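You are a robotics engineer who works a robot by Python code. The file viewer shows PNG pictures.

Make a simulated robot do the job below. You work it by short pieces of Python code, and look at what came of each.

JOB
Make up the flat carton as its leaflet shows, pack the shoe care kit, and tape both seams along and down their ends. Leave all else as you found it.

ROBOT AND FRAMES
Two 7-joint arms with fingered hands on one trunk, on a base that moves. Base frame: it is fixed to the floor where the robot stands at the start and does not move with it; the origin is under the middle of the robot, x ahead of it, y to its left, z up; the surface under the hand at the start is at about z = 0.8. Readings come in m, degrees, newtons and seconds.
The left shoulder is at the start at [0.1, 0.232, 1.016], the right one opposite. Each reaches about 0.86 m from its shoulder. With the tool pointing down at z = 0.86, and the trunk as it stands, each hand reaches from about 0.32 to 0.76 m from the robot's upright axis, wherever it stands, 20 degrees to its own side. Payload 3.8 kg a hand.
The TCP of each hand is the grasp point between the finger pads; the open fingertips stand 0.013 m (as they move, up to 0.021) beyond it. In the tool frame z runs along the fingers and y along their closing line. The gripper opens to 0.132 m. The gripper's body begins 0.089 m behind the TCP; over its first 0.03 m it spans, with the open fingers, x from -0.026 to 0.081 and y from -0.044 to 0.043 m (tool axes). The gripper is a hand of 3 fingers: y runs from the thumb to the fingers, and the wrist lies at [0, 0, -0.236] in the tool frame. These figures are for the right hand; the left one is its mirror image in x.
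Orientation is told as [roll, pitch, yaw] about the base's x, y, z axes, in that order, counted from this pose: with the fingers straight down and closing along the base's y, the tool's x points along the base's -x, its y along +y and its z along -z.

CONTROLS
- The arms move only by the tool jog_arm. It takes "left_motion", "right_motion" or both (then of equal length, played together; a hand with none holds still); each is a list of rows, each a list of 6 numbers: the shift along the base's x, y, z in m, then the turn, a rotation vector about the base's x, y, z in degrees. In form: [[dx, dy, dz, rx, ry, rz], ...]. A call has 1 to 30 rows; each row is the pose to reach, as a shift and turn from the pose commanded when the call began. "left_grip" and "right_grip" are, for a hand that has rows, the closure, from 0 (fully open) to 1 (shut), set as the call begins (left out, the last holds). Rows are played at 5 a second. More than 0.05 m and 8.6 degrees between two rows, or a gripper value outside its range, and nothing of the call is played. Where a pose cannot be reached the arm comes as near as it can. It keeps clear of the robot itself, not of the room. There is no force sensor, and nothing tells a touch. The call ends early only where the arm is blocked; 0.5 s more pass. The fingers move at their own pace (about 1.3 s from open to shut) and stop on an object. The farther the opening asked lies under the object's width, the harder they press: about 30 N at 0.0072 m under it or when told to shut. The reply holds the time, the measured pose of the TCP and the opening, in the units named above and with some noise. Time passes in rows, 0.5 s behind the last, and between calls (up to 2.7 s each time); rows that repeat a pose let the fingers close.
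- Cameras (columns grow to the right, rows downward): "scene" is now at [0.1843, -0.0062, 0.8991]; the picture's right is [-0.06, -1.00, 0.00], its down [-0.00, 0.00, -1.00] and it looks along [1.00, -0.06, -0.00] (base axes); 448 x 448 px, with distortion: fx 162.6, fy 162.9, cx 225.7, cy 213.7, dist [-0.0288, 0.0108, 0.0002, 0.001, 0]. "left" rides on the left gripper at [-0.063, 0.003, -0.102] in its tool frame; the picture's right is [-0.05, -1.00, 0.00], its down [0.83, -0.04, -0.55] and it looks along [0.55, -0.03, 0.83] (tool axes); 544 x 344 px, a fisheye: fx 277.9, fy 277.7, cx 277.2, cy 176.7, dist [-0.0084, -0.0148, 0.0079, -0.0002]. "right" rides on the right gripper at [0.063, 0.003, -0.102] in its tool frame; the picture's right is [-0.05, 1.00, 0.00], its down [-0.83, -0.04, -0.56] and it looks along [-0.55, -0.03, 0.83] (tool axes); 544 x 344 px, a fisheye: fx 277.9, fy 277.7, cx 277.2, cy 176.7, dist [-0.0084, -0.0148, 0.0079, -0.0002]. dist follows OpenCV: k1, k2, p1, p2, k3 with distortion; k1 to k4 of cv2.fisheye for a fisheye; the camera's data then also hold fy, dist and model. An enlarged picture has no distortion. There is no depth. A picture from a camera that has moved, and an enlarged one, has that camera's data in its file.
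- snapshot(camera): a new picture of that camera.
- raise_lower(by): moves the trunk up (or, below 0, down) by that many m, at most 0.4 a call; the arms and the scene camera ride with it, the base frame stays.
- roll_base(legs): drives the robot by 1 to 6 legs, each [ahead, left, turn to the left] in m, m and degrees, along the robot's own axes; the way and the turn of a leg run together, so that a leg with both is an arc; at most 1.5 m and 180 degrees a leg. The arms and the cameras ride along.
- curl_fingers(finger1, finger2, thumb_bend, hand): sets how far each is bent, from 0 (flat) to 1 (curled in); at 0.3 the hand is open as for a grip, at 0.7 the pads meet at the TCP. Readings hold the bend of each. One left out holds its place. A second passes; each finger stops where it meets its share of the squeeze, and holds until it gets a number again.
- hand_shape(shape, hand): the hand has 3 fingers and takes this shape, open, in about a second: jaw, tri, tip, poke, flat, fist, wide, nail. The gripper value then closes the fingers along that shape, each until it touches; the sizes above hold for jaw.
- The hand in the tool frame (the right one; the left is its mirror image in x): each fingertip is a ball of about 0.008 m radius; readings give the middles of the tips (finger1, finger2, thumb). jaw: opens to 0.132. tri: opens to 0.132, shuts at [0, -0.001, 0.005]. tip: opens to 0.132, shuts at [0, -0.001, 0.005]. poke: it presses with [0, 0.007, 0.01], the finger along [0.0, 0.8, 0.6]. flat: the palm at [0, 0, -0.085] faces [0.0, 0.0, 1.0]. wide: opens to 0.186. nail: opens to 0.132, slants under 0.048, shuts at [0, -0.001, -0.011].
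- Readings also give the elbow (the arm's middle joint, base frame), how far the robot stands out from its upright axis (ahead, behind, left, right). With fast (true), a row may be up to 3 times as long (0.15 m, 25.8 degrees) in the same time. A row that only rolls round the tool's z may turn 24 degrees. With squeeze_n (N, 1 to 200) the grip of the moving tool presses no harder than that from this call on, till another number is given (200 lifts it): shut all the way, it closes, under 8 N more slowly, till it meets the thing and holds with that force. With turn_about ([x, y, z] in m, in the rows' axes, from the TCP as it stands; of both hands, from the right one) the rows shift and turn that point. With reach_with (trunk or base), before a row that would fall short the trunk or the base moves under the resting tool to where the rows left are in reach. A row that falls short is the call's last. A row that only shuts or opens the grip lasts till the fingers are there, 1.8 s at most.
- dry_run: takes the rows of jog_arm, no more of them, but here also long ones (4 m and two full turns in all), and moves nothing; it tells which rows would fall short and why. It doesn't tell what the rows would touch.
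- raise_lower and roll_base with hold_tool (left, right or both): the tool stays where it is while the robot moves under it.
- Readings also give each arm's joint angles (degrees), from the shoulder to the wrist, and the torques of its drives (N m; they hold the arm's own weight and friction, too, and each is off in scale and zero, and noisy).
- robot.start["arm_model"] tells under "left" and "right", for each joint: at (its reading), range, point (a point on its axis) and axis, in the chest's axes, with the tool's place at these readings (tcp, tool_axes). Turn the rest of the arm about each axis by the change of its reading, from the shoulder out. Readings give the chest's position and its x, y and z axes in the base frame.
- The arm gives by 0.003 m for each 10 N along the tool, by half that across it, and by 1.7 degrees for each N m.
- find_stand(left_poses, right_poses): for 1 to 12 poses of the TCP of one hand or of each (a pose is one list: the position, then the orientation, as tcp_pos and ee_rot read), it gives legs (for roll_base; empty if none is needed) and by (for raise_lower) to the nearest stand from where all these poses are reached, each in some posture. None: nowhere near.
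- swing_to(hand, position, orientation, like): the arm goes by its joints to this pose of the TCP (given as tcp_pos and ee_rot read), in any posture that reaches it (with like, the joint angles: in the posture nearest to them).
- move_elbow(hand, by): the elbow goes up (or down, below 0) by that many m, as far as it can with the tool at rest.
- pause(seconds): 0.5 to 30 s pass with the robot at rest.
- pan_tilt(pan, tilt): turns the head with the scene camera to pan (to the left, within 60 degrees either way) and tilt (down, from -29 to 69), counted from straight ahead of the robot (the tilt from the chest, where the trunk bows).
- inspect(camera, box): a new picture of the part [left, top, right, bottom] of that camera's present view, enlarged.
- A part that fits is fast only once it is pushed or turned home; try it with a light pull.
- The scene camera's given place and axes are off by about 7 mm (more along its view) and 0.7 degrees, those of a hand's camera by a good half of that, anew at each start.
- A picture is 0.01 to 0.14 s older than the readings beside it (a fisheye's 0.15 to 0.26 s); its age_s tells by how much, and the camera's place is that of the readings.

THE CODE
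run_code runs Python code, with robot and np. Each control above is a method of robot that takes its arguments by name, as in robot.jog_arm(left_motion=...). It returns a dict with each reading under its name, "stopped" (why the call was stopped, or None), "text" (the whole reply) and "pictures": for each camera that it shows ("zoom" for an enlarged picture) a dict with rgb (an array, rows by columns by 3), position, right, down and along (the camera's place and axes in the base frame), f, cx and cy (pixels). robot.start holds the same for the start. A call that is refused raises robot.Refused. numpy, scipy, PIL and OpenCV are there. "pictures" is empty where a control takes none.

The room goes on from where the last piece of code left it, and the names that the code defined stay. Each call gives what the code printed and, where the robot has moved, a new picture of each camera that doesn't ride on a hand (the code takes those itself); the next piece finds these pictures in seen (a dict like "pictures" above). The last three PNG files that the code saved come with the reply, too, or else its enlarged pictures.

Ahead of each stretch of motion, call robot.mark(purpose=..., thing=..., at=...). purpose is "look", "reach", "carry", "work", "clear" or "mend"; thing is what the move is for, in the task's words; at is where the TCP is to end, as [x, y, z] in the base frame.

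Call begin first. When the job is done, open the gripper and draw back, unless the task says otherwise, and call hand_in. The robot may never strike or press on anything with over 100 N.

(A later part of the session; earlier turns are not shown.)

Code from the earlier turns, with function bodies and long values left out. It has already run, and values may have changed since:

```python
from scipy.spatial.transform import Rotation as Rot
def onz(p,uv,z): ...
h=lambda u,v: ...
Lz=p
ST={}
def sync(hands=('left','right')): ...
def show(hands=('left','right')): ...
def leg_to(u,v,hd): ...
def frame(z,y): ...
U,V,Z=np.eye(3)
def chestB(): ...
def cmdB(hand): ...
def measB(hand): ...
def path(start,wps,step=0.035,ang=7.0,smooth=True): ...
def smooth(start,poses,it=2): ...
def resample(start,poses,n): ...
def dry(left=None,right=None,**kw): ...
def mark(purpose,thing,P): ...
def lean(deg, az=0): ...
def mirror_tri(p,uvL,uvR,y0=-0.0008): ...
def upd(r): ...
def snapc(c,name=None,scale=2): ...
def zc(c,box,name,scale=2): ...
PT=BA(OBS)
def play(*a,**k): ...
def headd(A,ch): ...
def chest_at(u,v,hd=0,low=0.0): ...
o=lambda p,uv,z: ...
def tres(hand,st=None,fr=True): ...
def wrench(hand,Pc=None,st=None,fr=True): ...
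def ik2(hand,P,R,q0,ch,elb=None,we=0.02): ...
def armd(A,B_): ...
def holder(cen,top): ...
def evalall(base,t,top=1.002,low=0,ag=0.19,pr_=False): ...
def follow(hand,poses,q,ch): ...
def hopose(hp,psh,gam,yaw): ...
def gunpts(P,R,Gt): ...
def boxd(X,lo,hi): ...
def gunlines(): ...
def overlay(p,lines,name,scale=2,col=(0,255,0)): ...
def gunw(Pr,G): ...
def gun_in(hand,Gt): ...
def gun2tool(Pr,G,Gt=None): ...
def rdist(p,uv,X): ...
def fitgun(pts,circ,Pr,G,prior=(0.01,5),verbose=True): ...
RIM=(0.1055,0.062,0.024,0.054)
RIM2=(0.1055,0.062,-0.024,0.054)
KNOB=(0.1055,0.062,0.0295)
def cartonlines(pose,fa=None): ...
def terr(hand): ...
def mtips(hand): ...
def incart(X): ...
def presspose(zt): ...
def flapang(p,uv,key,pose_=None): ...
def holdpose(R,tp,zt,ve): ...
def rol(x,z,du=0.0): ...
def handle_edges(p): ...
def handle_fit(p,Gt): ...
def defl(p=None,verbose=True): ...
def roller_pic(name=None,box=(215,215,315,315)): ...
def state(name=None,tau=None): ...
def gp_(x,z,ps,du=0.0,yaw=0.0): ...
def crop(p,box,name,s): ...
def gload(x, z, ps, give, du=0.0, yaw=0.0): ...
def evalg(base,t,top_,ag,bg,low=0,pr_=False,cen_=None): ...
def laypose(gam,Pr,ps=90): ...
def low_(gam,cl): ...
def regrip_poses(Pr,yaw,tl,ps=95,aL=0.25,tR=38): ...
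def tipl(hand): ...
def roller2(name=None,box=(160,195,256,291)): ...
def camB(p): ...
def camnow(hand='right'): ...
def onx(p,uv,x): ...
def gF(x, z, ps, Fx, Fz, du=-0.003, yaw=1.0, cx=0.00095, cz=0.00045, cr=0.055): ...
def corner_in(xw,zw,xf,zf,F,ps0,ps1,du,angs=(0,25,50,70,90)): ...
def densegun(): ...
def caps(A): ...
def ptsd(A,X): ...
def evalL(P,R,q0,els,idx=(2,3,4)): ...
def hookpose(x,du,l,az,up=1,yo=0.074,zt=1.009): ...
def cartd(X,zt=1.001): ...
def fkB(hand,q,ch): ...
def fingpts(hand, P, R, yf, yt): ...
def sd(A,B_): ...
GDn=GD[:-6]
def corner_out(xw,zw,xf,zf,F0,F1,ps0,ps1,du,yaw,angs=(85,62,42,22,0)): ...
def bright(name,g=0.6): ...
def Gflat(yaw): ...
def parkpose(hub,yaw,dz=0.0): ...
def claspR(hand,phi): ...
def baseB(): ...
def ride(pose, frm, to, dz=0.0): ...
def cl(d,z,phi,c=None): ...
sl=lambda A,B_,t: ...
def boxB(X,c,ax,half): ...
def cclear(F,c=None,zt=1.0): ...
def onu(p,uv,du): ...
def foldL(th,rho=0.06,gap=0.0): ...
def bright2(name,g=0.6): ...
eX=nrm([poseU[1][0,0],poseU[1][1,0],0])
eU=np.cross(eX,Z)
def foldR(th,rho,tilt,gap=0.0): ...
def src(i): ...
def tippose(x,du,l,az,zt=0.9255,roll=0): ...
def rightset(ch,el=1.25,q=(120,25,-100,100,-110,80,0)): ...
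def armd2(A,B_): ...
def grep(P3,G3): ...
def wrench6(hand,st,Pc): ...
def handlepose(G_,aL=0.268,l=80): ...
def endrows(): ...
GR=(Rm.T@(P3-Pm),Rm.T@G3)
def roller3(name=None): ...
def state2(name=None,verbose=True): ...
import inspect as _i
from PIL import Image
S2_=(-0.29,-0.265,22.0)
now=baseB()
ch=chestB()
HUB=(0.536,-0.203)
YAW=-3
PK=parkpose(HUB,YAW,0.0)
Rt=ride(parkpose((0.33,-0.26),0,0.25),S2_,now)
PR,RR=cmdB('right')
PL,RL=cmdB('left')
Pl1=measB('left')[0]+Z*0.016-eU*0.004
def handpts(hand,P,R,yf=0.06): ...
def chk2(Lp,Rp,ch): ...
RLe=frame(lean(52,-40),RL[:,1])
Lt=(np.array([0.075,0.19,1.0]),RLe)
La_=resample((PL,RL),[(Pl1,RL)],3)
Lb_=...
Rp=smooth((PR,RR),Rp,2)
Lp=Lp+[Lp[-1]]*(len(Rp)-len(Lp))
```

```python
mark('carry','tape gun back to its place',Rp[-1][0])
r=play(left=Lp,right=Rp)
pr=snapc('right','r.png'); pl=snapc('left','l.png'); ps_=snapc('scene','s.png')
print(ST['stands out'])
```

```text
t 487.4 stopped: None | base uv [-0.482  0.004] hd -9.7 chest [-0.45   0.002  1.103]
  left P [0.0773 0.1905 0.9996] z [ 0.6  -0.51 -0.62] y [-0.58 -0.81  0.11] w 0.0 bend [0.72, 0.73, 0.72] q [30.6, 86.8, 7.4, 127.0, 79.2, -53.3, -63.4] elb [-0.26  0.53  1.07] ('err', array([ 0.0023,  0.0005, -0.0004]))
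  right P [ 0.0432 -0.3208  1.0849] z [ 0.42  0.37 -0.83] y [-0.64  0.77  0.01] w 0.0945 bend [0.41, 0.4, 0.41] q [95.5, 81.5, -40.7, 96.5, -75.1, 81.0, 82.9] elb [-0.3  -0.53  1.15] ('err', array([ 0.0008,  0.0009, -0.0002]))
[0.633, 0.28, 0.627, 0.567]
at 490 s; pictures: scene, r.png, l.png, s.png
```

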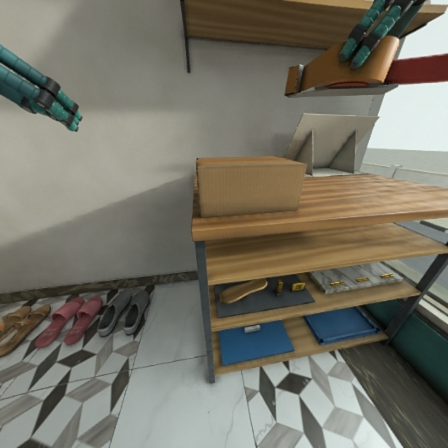

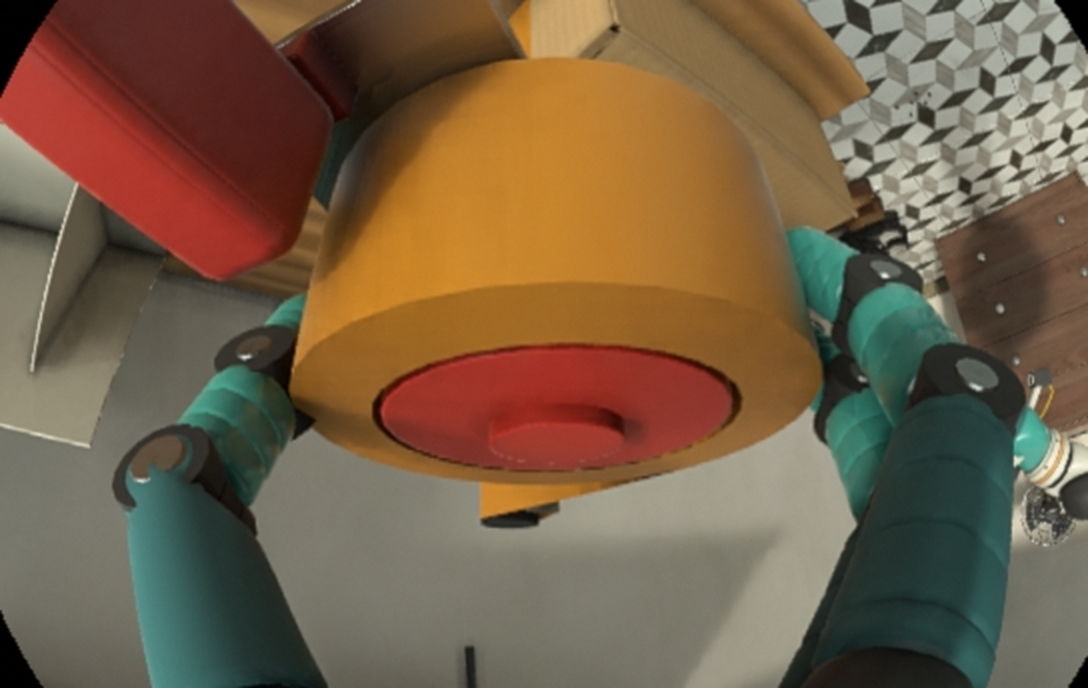

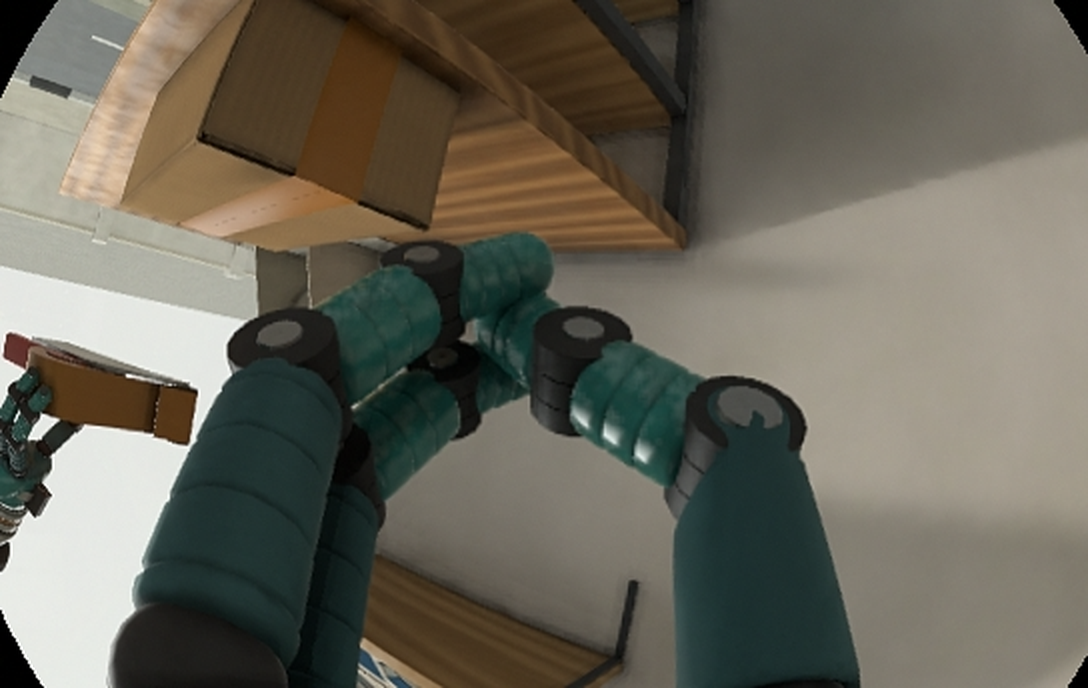

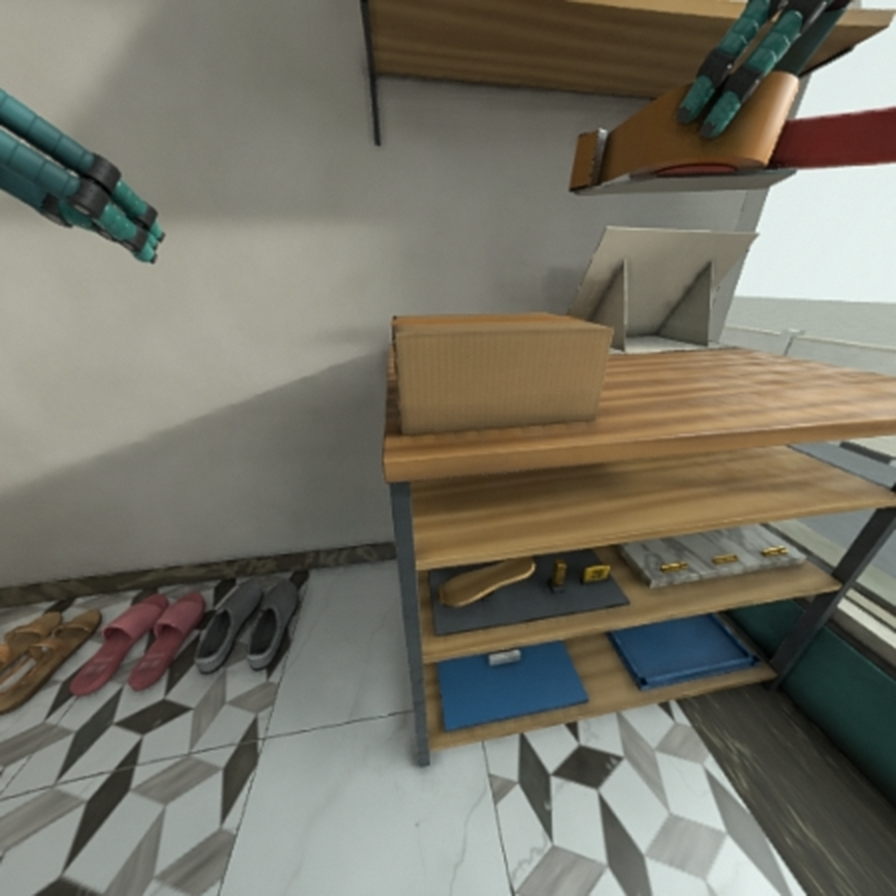

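```python
pz1=zc('left',[50,0,240,135],'a.png'); pz2=zc('scene',[185,140,315,230],'b.png'); pz=zc('right',[122,110,422,250],'rz.png')
```

```text
at 494 s; pictures: a.png, b.png, rz.png
```

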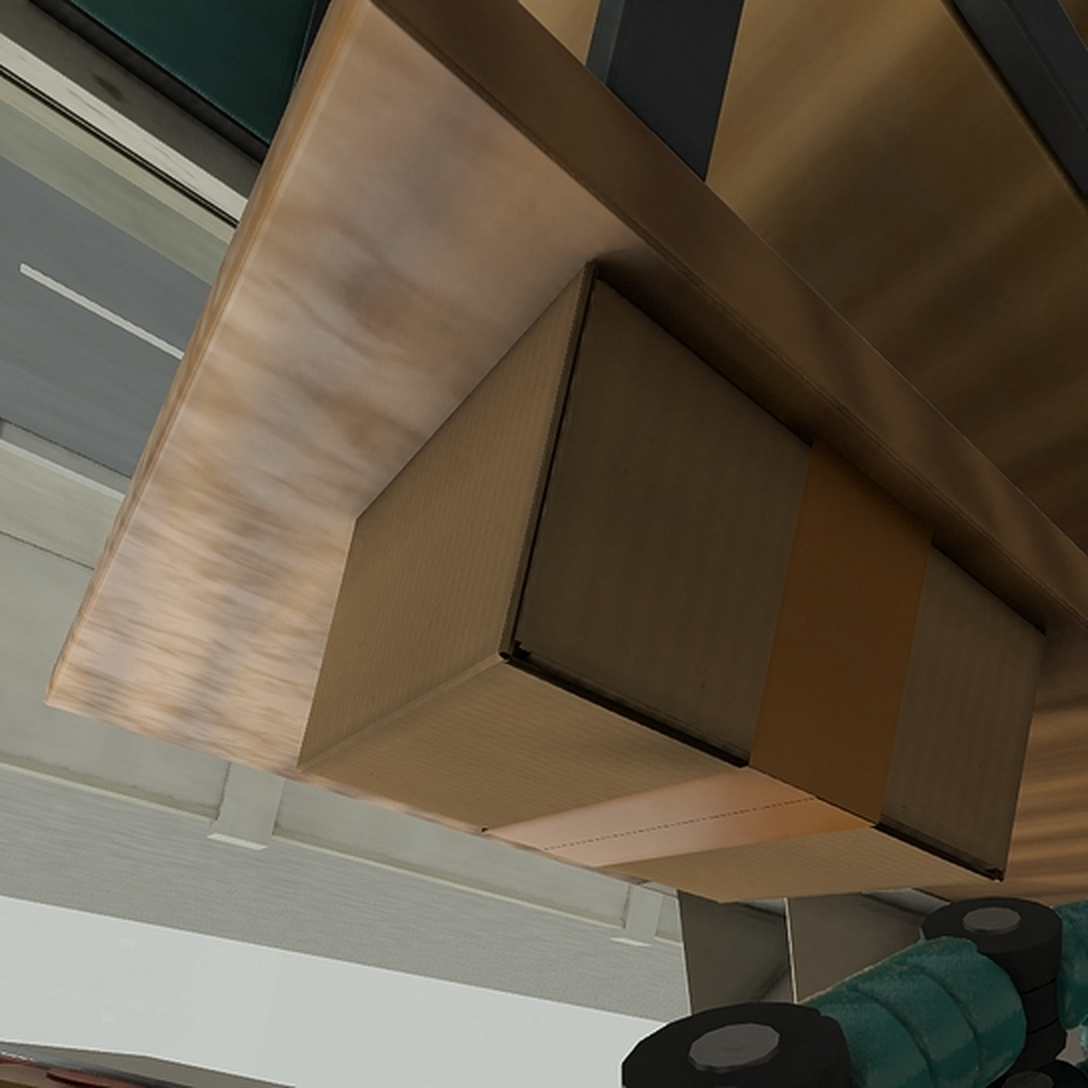

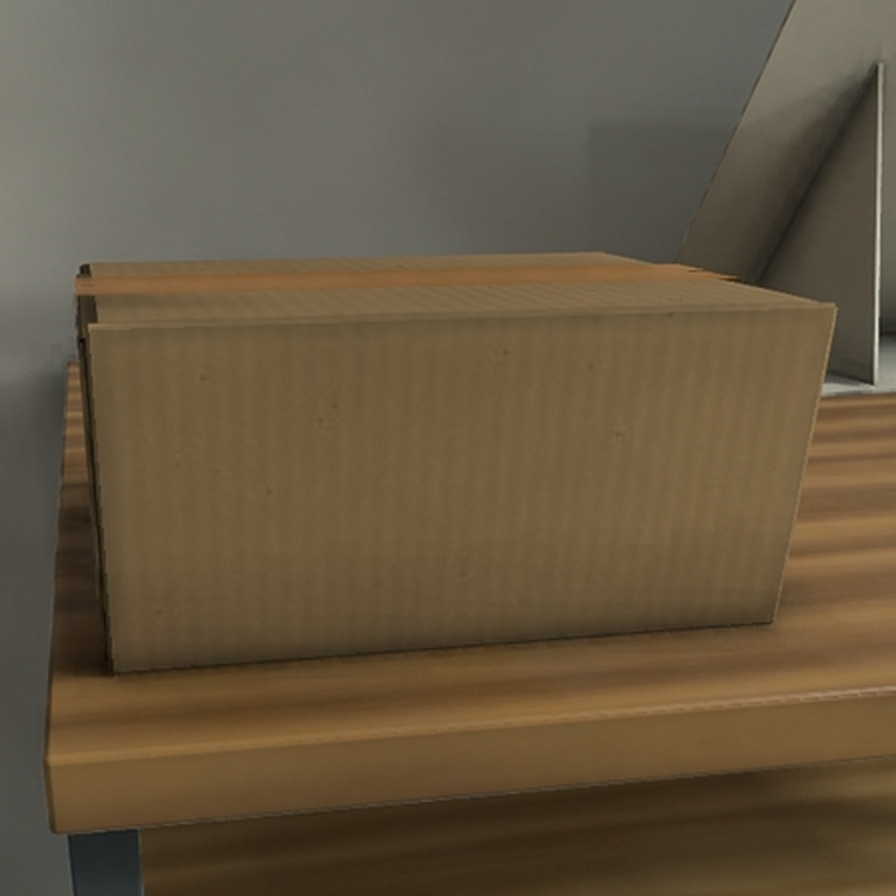

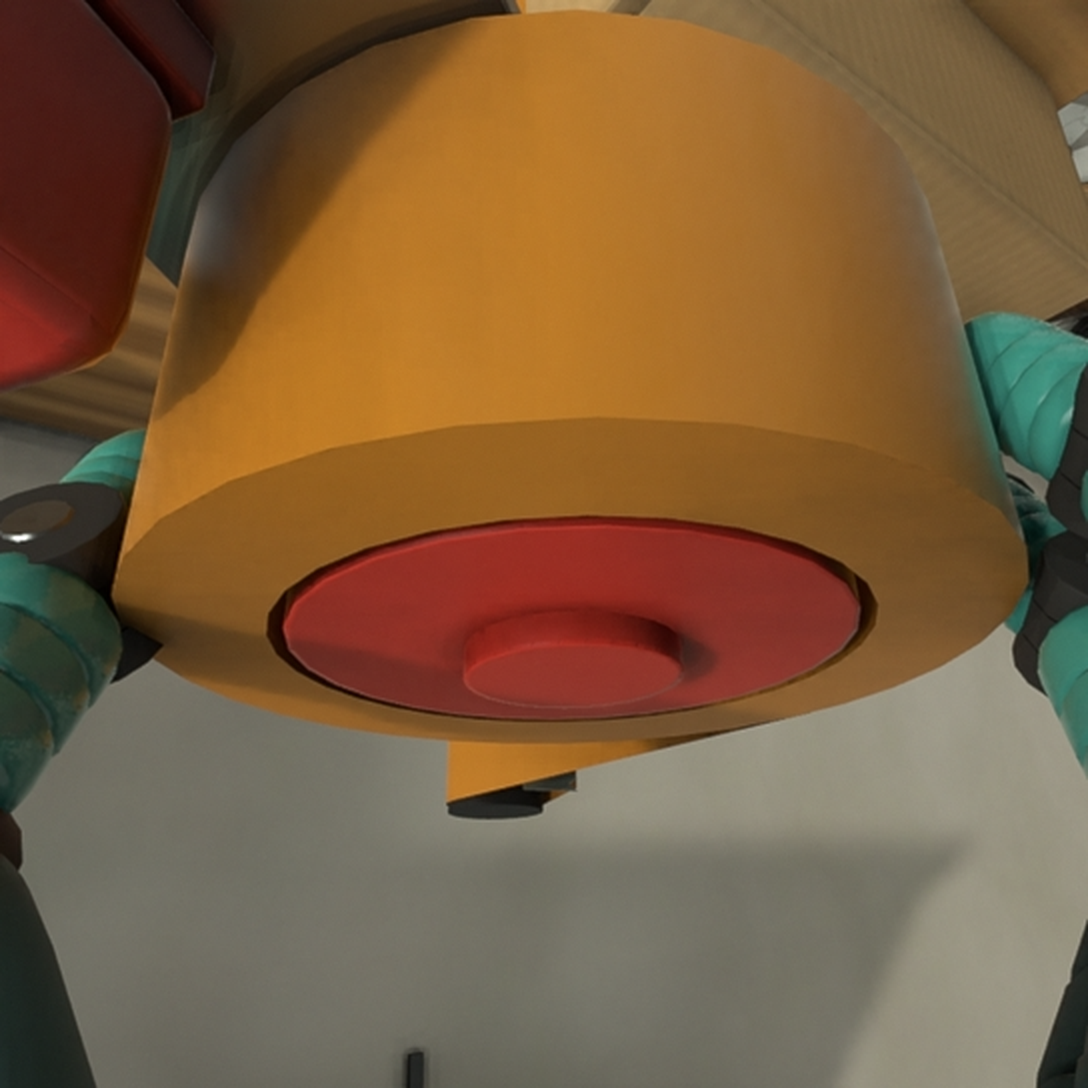

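```python
rim=[(112,592),(165,513),(300,455),(450,424),(600,417),(740,428),(870,447),(985,505),(1028,575),(1005,625),(880,690),(660,738),(450,741),(280,722),(165,672)]
rim2=[(770,45),(845,100),(905,158)]
Pr,G=gun_in('right',GR)
P3,G3=fitgun([(pz,(572,673),KNOB)],[(pz,rim,RIM),(pz,rim2,RIM2),(pz,[(447,808),(495,819),(543,808)],(0,0,0.025,0.012))],Pr,G,prior=(0.005,4))
Pm,Rm=measB('right'); GRn=(Rm.T@(P3-Pm),Rm.T@G3); print(GRn, P3-Pr, np.degrees(Rot.from_matrix(G3@G.T).as_rotvec()).round(1), G3.round(3))
pz2=zc('scene',[270,148,310,178],'b.png'); pz3=zc('right',[235,0,325,45],'a.png'); pz4=zc('left',[75,90,135,130],'c.png')
```

```text
roller [ 0.1551 -0.2577  1.091 ] shift [-0.0023  0.002   0.0099] rot [ 2.  -2.6  0.3] res [2.2 0.2 0.1 0.  0.1 0.1 0.3 0.  0.3 0.1 0.4 0.  0.1 0.  0.6 0.1 0.3 0.3
 0.1 0.1 0.4 0.2]
(array([-0.10849303, -0.02351288,  0.06493453]), array([[ 0.81567068,  0.28133439, -0.50550202],
       [-0.31952852,  0.94750391,  0.01174156],
       [-0.48226845, -0.15194506, -0.86274552]])) [-0.00228262  0.00200538  0.00990892] [ 2.  -2.6  0.3] [[-0.519 -0.853 -0.046]
 [-0.853  0.521 -0.038]
 [-0.057 -0.019  0.998]]
at 497 s; pictures: b.png, a.png, c.png
```

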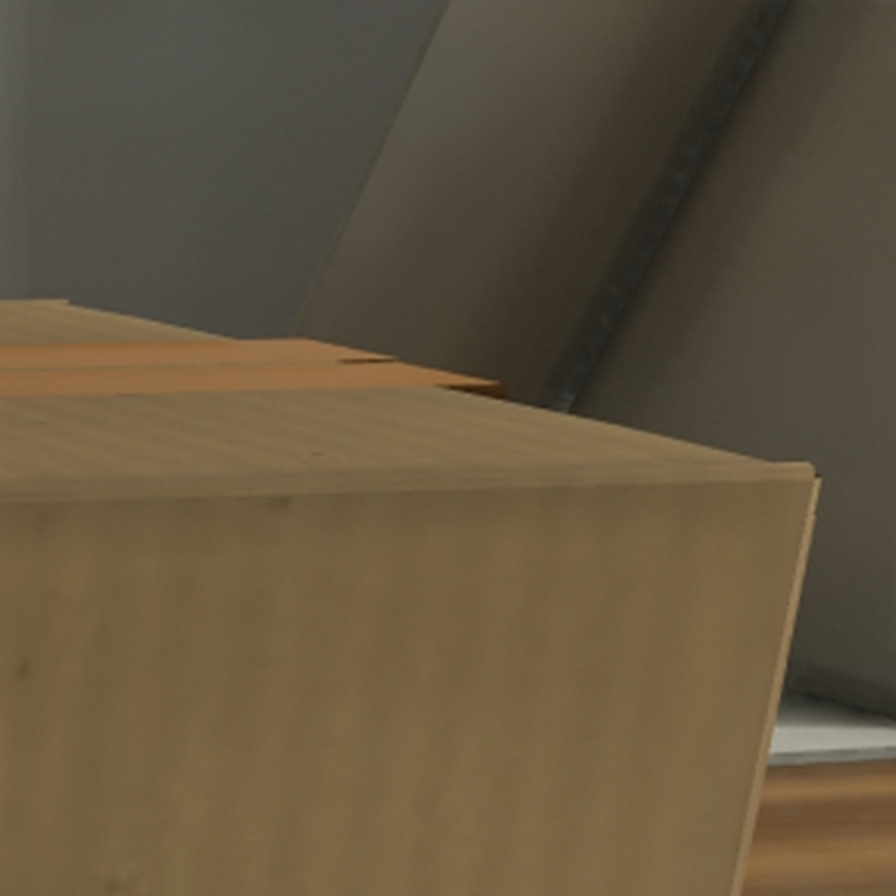

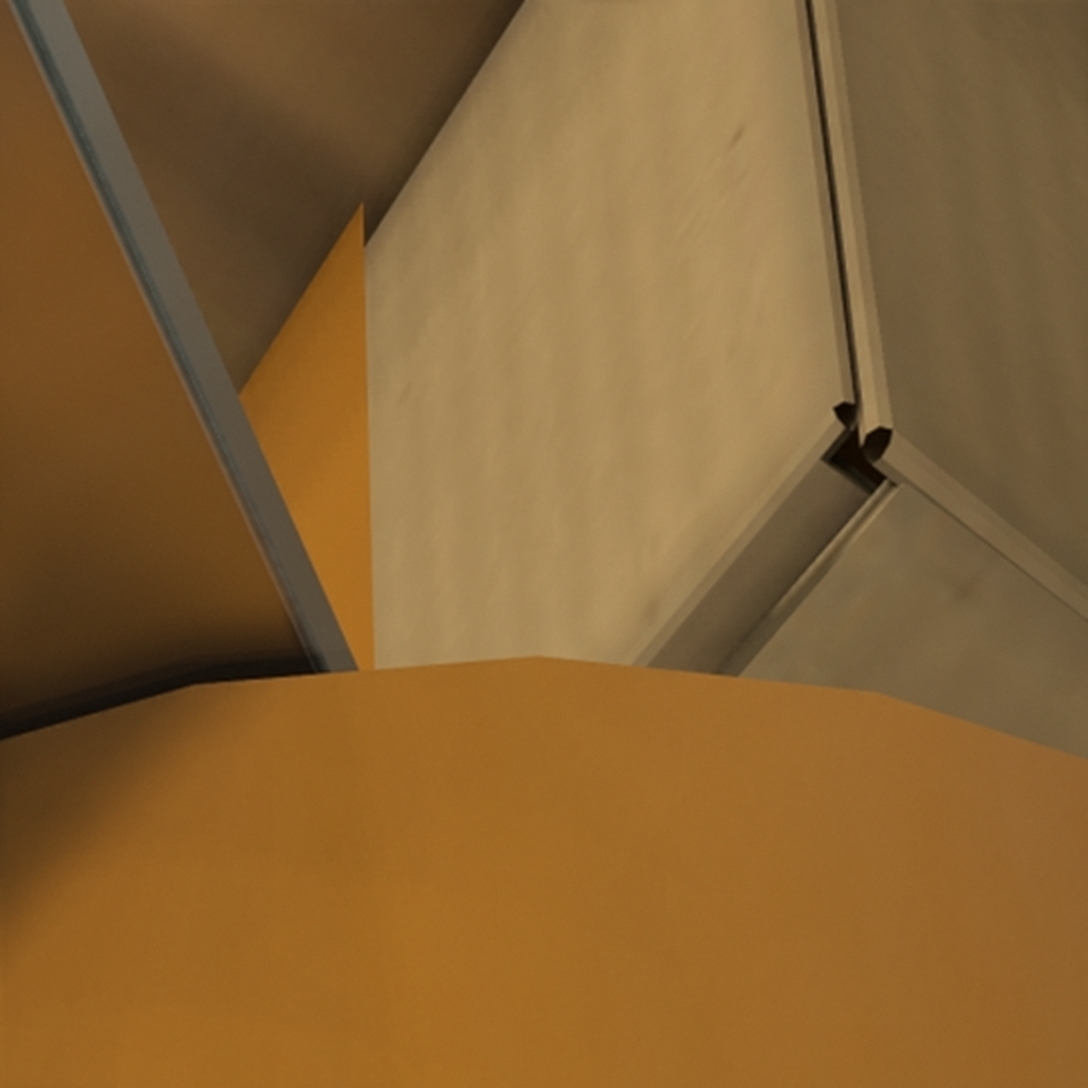

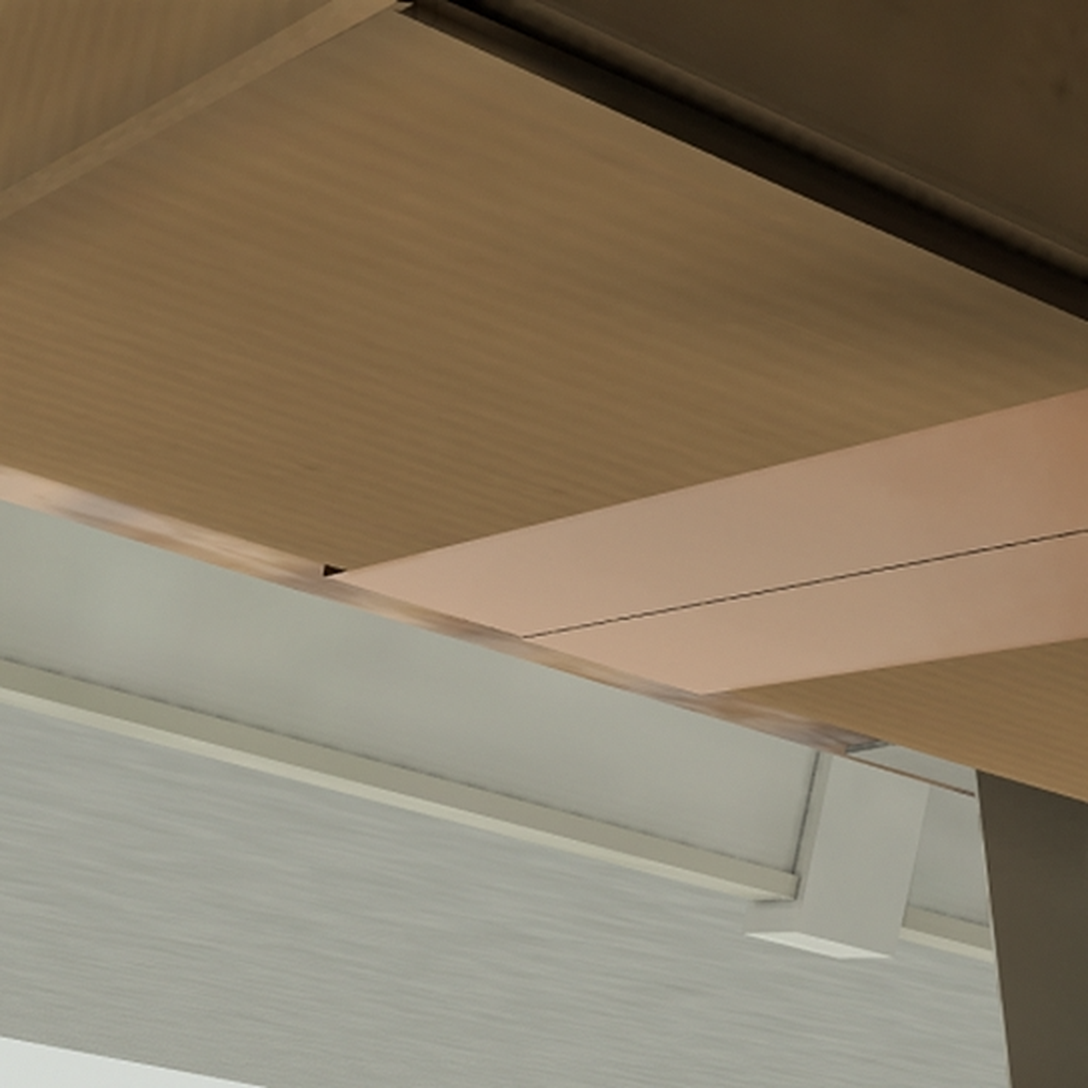

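```python
GR=GRn; GR0=GR
HUB=(0.538,-0.2015); YAW=-2
PK=parkpose(HUB,YAW,0.0)
for S,low in(((-0.29,-0.265,22),0.16),((-0.29,-0.26,24),0.16),((-0.29,-0.26,24),0.17)):
    c2=chest_at(*S,low=low); s=ik2('right',*PK,[105,60,-68,38,-65,68,40],c2); print(S,low,s['q'],s['ep'],s['m'])
S2_=(-0.29,-0.26,24.0)
lg_=leg_to(*S2_); print(lg_)
end=ride(cmdB('right'),baseB(),S2_); gp=end[0]+end[1]@GR[0]+GDn@(end[1]@GR[1]).T
print(end[0],'gun to leaflet corner',np.linalg.norm(gp-np.array([0.445,-0.478,1.064]),axis=1).min())
mark('carry','tape gun back to its place',end[0]-Z*0.085)
r=upd(robot.roll_base(legs=[lg_])); print(r['stopped'],baseB())
if not r['stopped']:
    r=upd(robot.raise_lower(by=-0.085)); print(r['stopped'])
sync(); show(); print(ST['stands out'])
pr=snapc('right','r.png'); pl=snapc('left','l.png'); ps_=snapc('scene','s.png')
```

```text
(-0.29, -0.265, 22) 0.16 [114.  41. -75.  12. -64.  72.  35.] 0.0024 10
(-0.29, -0.26, 24) 0.16 [111.  50. -72.  25. -67.  70.  41.] 0.0 23
(-0.29, -0.26, 24) 0.17 [113.  53. -72.  30. -68.  70.  44.] 0.0 28
[0.1597210529361276, -0.2896484173336255, 33.699999999999996]
[ 0.32665871 -0.23994635  1.08507127] gun to leaflet corner 0.09248296994029476
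None (np.float64(-0.2925167232872964), np.float64(-0.2537384807183634), 25.1)
None
t 503.0 stopped: None | base uv [-0.292 -0.254] hd 25.1 chest [-0.246 -0.233  1.018]
  left P [0.0642 0.2141 0.9139] z [ 0.78 -0.08 -0.62] y [-0.01 -0.99  0.1 ] w 0.0 bend [0.72, 0.73, 0.72] q [24.9, 89.0, 20.8, 130.0, 79.8, -52.8, -62.2] elb [-0.4   0.31  0.99] ('err', array([0., 0., 0.]))
  right P [ 0.3245 -0.226   1.    ] z [ 0.14  0.54 -0.83] y [-0.96  0.27  0.01] w 0.0944 bend [0.41, 0.4, 0.42] q [95.4, 82.1, -28.5, 100.4, -77.9, 86.4, 86.3] elb [ 0.18 -0.58  1.05] ('err', array([0., 0., 0.]))
[0.632, 0.285, 0.629, 0.573]
at 505 s; pictures: scene, r.png, l.png, s.png
```

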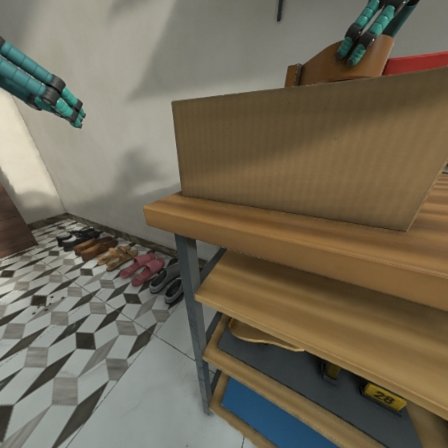

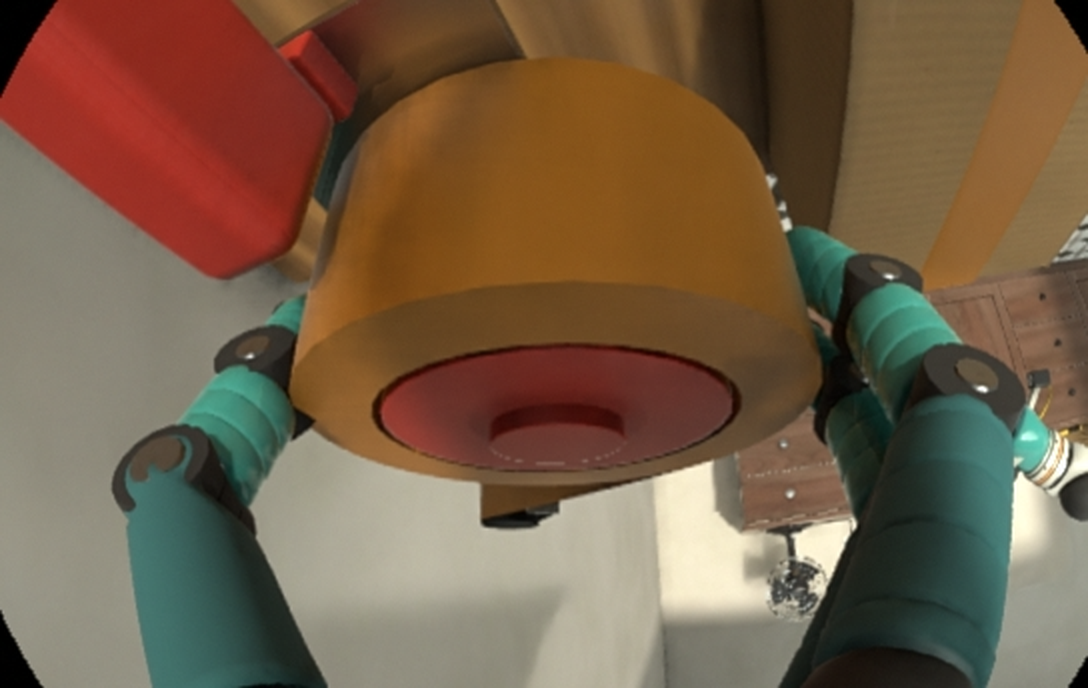

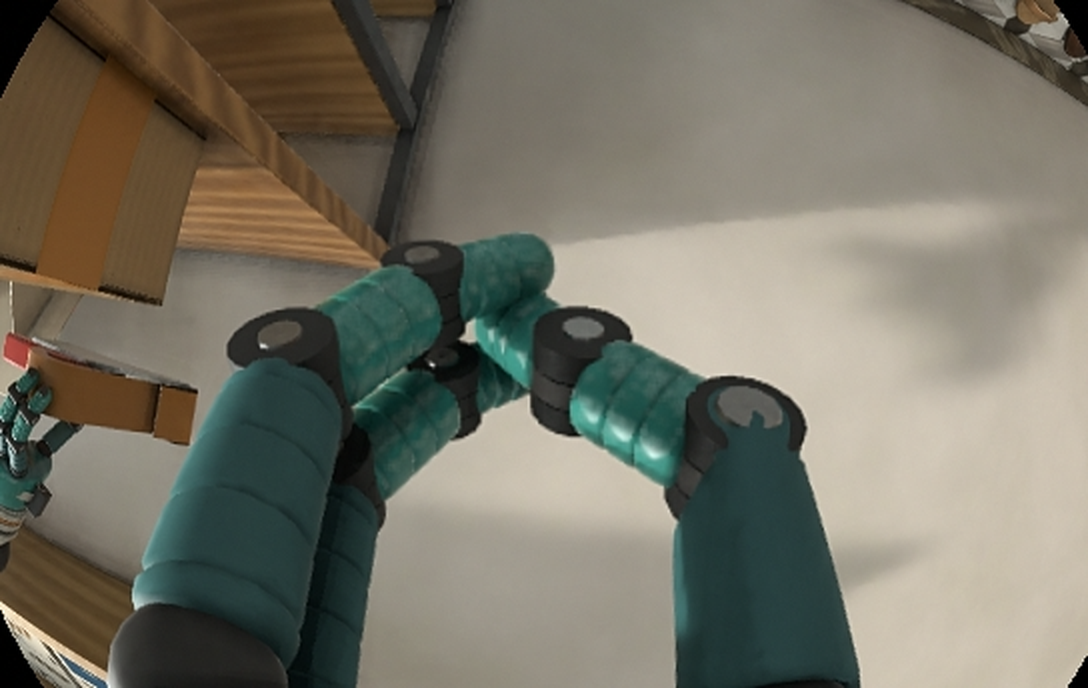

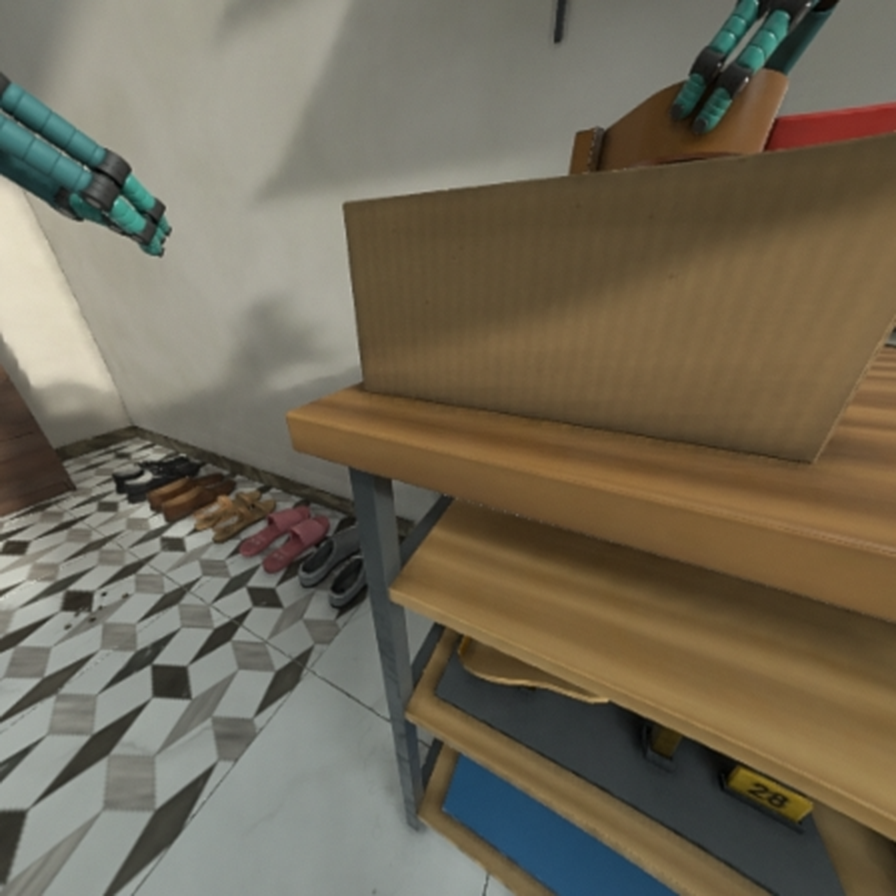

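```python
print('corner',o(ps_,(288,416),0.8).round(3),'carton',o(ps_,(364,390),0.8).round(3),o(ps_,(817,462),0.8).round(3),'back',o(pl,(383,243),0.8).round(3))
PR,RR=cmdB('right'); ch=chestB()
PK=parkpose(HUB,YAW,0.0); print(PK[0])
ps=path((PR,RR),[(PK[0]+np.array([-0.09,0.0,0.11]),PK[1],0.035),(PK[0]+np.array([-0.005,0,0.035]),PK[1],0.03),(PK[0]+Z*0.008,PK[1],0.014)]); ps=smooth((PR,RR),ps,1)
q=ST['right_joint angles']; LC=np.array([[0.445,-0.478,1.064,0],[0.52,-0.478,0.93,0],[0.60,-0.478,0.80,0],[0.405,-0.482,0.80,0],[0.45,-0.55,1.064,0]])
for P,R in ps+[(PK[0]-Z*0.005,PK[1])]:
    s=ik2('right',P,R,q,ch,elb=1.05,we=0.005); q=s['q']; gp=P+R@GR[0]+GDn@(R@GR[1]).T; gp4=np.c_[gp,0*gp[:,0]]; A=s['A']
    fa=np.c_[A['el']+(A['wr']-A['el'])*np.linspace(0,1,10)[:,None],np.full(10,0.05)]
    print(P.round(3),q,s['ep'],s['m'],'gun-leaf %.3f'%sd(gp4,LC),'arm-leaf %.3f'%sd(fa,LC),'gun umax %.3f zmin %.3f'%(gp[:,0].max(),gp[:,2].min()),'tips',(P+np.array(ST['right_fingertips'])@R.T).round(3)[:,[0,2]].tolist())
r=dry(right=ps+[(PK[0]-Z*0.005,PK[1])])
```

```text
corner [-0.003 -0.01   0.8  ] carton [ 0.055 -0.019  0.8  ] [ 0.059 -0.272  0.8  ] back [0.489 0.028 0.8  ]
[ 0.53709534 -0.20826997  0.83245461]
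[ 0.355 -0.222  0.986] [105.  84. -45.  95. -75.  80.  82.] 0.0 35 gun-leaf 0.112 arm-leaf 0.148 gun umax 0.426 zmin 0.951 tips [[0.299, 0.976], [0.304, 0.988], [0.412, 0.981]]
[ 0.386 -0.217  0.971] [109.  82. -53.  88. -75.  77.  79.] 0.0 38 gun-leaf 0.115 arm-leaf 0.130 gun umax 0.460 zmin 0.937 tips [[0.33, 0.961], [0.335, 0.974], [0.442, 0.967]]
[ 0.416 -0.213  0.957] [112.  79. -58.  81. -76.  76.  75.] 0.0 39 gun-leaf 0.106 arm-leaf 0.114 gun umax 0.493 zmin 0.924 tips [[0.361, 0.947], [0.367, 0.959], [0.472, 0.952]]
[ 0.445 -0.209  0.941] [113.  75. -62.  73. -76.  75.  71.] 0.0 40 gun-leaf 0.094 arm-leaf 0.100 gun umax 0.523 zmin 0.909 tips [[0.389, 0.932], [0.395, 0.943], [0.5, 0.937]]
[ 0.468 -0.208  0.924] [114.  72. -65.  66. -75.  74.  67.] 0.0 41 gun-leaf 0.088 arm-leaf 0.087 gun umax 0.547 zmin 0.891 tips [[0.413, 0.914], [0.419, 0.926], [0.524, 0.919]]
[ 0.49  -0.208  0.905] [114.  69. -67.  59. -73.  73.  61.] 0.0 42 gun-leaf 0.085 arm-leaf 0.078 gun umax 0.568 zmin 0.872 tips [[0.434, 0.895], [0.44, 0.907], [0.545, 0.901]]
[ 0.511 -0.208  0.886] [114.  65. -70.  50. -71.  72.  55.] 0.0 43 gun-leaf 0.090 arm-leaf 0.073 gun umax 0.589 zmin 0.854 tips [[0.455, 0.877], [0.462, 0.888], [0.566, 0.882]]
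[ 0.527 -0.208  0.869] [115.  61. -72.  41. -69.  71.  49.] 0.0 39 gun-leaf 0.099 arm-leaf 0.074 gun umax 0.606 zmin 0.836 tips [[0.472, 0.859], [0.478, 0.871], [0.583, 0.864]]
[ 0.535 -0.208  0.854] [115.  58. -74.  36. -67.  71.  46.] 0.0 34 gun-leaf 0.098 arm-leaf 0.076 gun umax 0.613 zmin 0.822 tips [[0.479, 0.844], [0.485, 0.856], [0.59, 0.85]]
[ 0.537 -0.208  0.84 ] [114.  57. -76.  34. -65.  69.  45.] 0.0 32 gun-leaf 0.093 arm-leaf 0.078 gun umax 0.616 zmin 0.808 tips [[0.482, 0.831], [0.488, 0.843], [0.593, 0.836]]
[ 0.537 -0.208  0.827] [113.  57. -77.  35. -63.  68.  44.] 0.0 33 gun-leaf 0.091 arm-leaf 0.080 gun umax 0.616 zmin 0.795 tips [[0.482, 0.818], [0.488, 0.83], [0.593, 0.823]]
every row is in reach
right fingertips at the last pose, as now bent (base frame): [[0.831, 0.054, 0.817], [0.834, 0.074, 0.829], [0.944, 0.037, 0.823]]
at 507 s; pictures: scene
```

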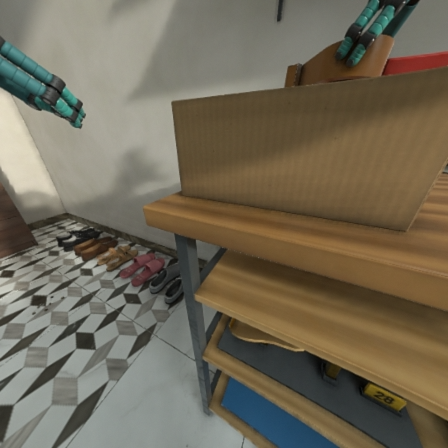

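```python
mark('carry','tape gun back to its place',PK[0])
r=play(right=ps,left=[cmdB('left')]*len(ps),lg=0.3)
Pr,G=gun_in('right',GR); print(Pr.round(4),(Pr+G@np.array([0.1055,0.062,0])).round(4),G.round(3),wrench('right')[0])
pr=snapc('right','r.png'); pl=snapc('left','l.png'); plz=zc('left',[0,60,220,230],'a.png')
```

```text
t 511.0 stopped: None | base uv [-0.292 -0.254] hd 25.1 chest [-0.246 -0.233  1.018]
  left P [0.0645 0.2142 0.9136] z [ 0.78 -0.08 -0.62] y [-0.01 -0.99  0.1 ] w 0.1297 bend [0.3, 0.31, 0.31] q [25.0, 89.0, 20.6, 130.0, 79.9, -52.8, -62.2] elb [-0.4   0.31  0.99] ('err', array([ 0.0003,  0.0001, -0.0003]))
  right P [ 0.5355 -0.2077  0.839 ] z [ 0.17  0.48 -0.86] y [-0.94  0.35  0.01] w 0.0954 bend [0.41, 0.4, 0.41] q [105.0, 53.1, -41.9, 34.4, -93.5, 78.2, 46.5] elb [ 0.22 -0.43  1.  ] ('err', array([-0.0016,  0.0006, -0.0015]))
[ 0.6018 -0.0975  0.8374] [ 0.5364 -0.2009  0.8375] [[-0.032 -0.999  0.001]
 [-0.999  0.032  0.001]
 [ 0.001  0.001  1.   ]] [-0.5 -0.6 -2.8]
at 511 s; pictures: scene, r.png, l.png, a.png
```

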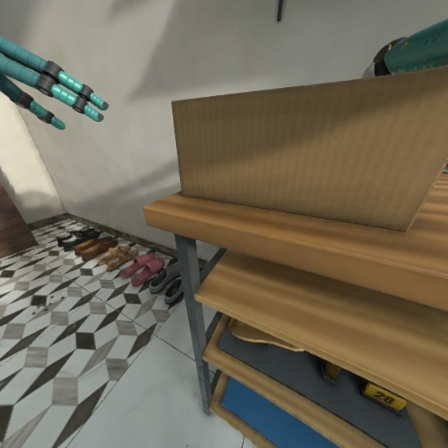

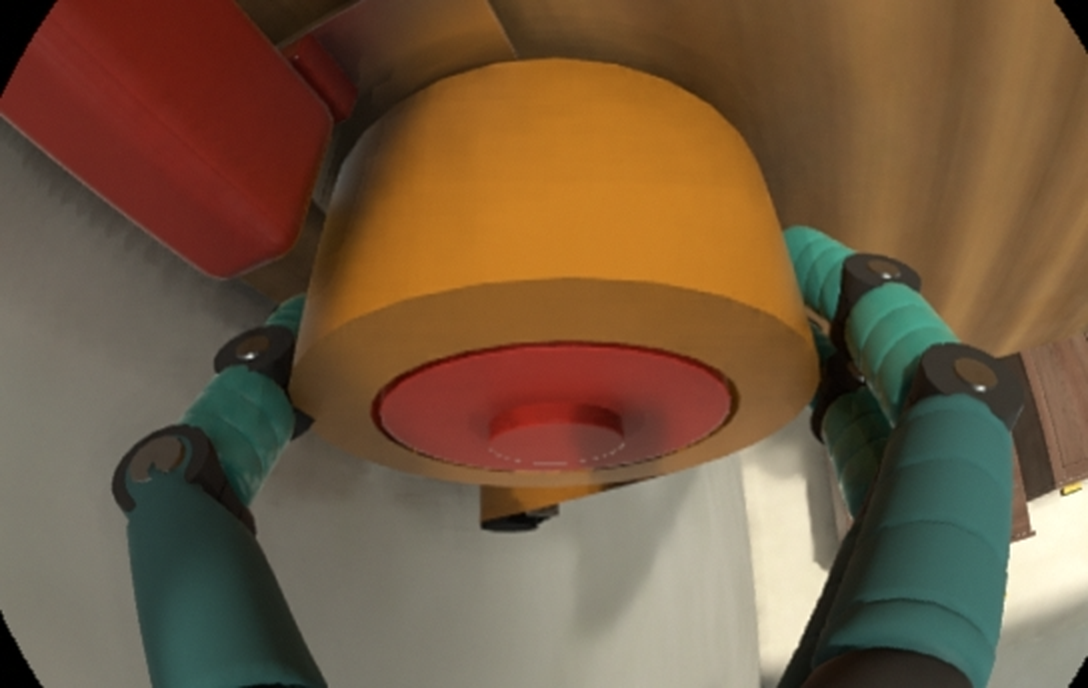

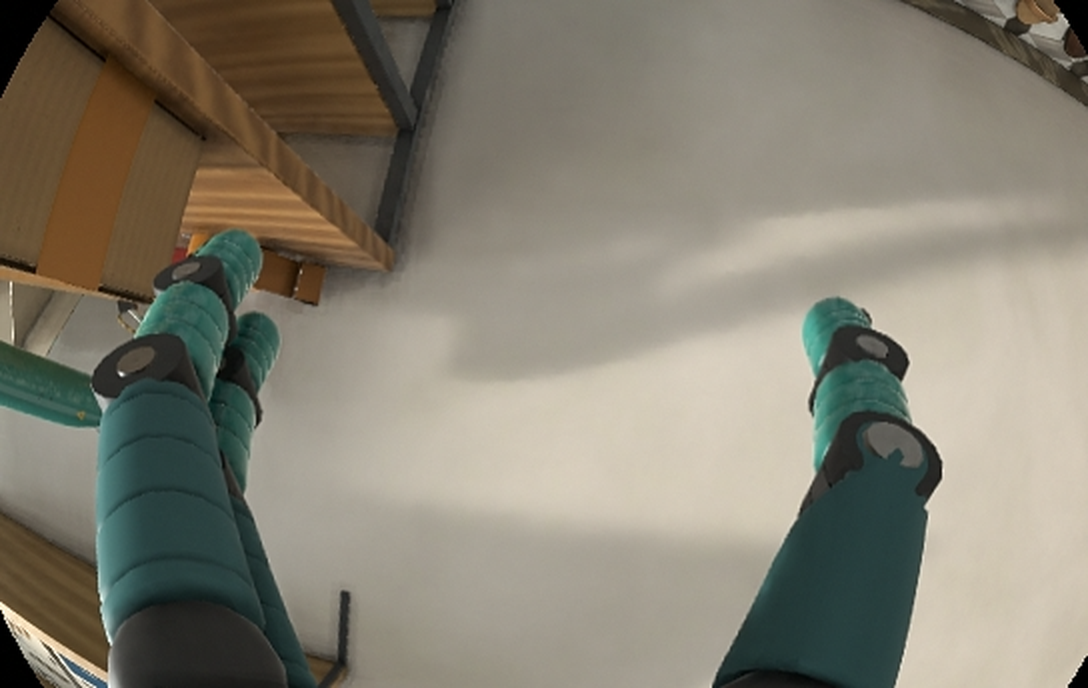

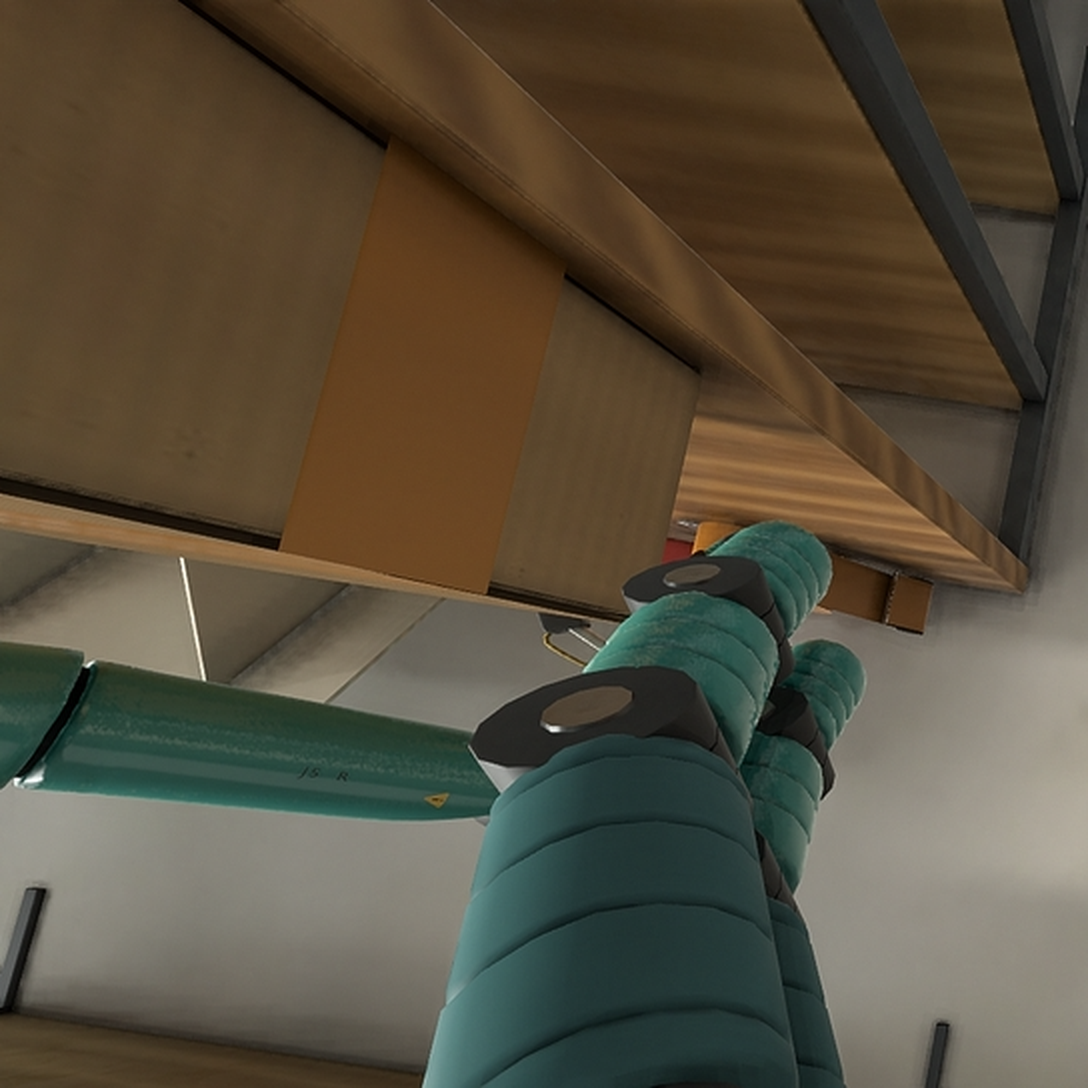

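```python
print('back corner',o(plz,(1024,593),0.8).round(3),'map',PT['tFL'].round(3),PT['tFR'].round(3))
PR,RR=cmdB('right'); P1=PR+np.array([0.003,0,-0.0095])
mark('carry','tape gun back to its place',P1)
r=play(right=resample((PR,RR),[(P1,RR)],2),quiet=True); print(wrench('right')[0],terr('right'),measB('right')[0])
Pr,G=gun_in('right',GR); print(Pr.round(4),(Pr+G@np.array([0.1055,0.062,0])).round(4))
pr=snapc('right','r.png'); plz=zc('left',[110,100,210,170],'a.png')
```

```text
back corner [ 0.647 -0.007  0.8  ] map [-0.001 -0.003  0.795] [ 0.    -0.931  0.797]
[-3.2 -1.9  6.9] [-0.00045978 -0.0002696   0.00484539] [ 0.53963556 -0.20853958  0.8358    ]
[ 0.606  -0.0984  0.835 ] [ 0.5405 -0.2018  0.8344]
at 512 s; pictures: scene, r.png, a.png
```

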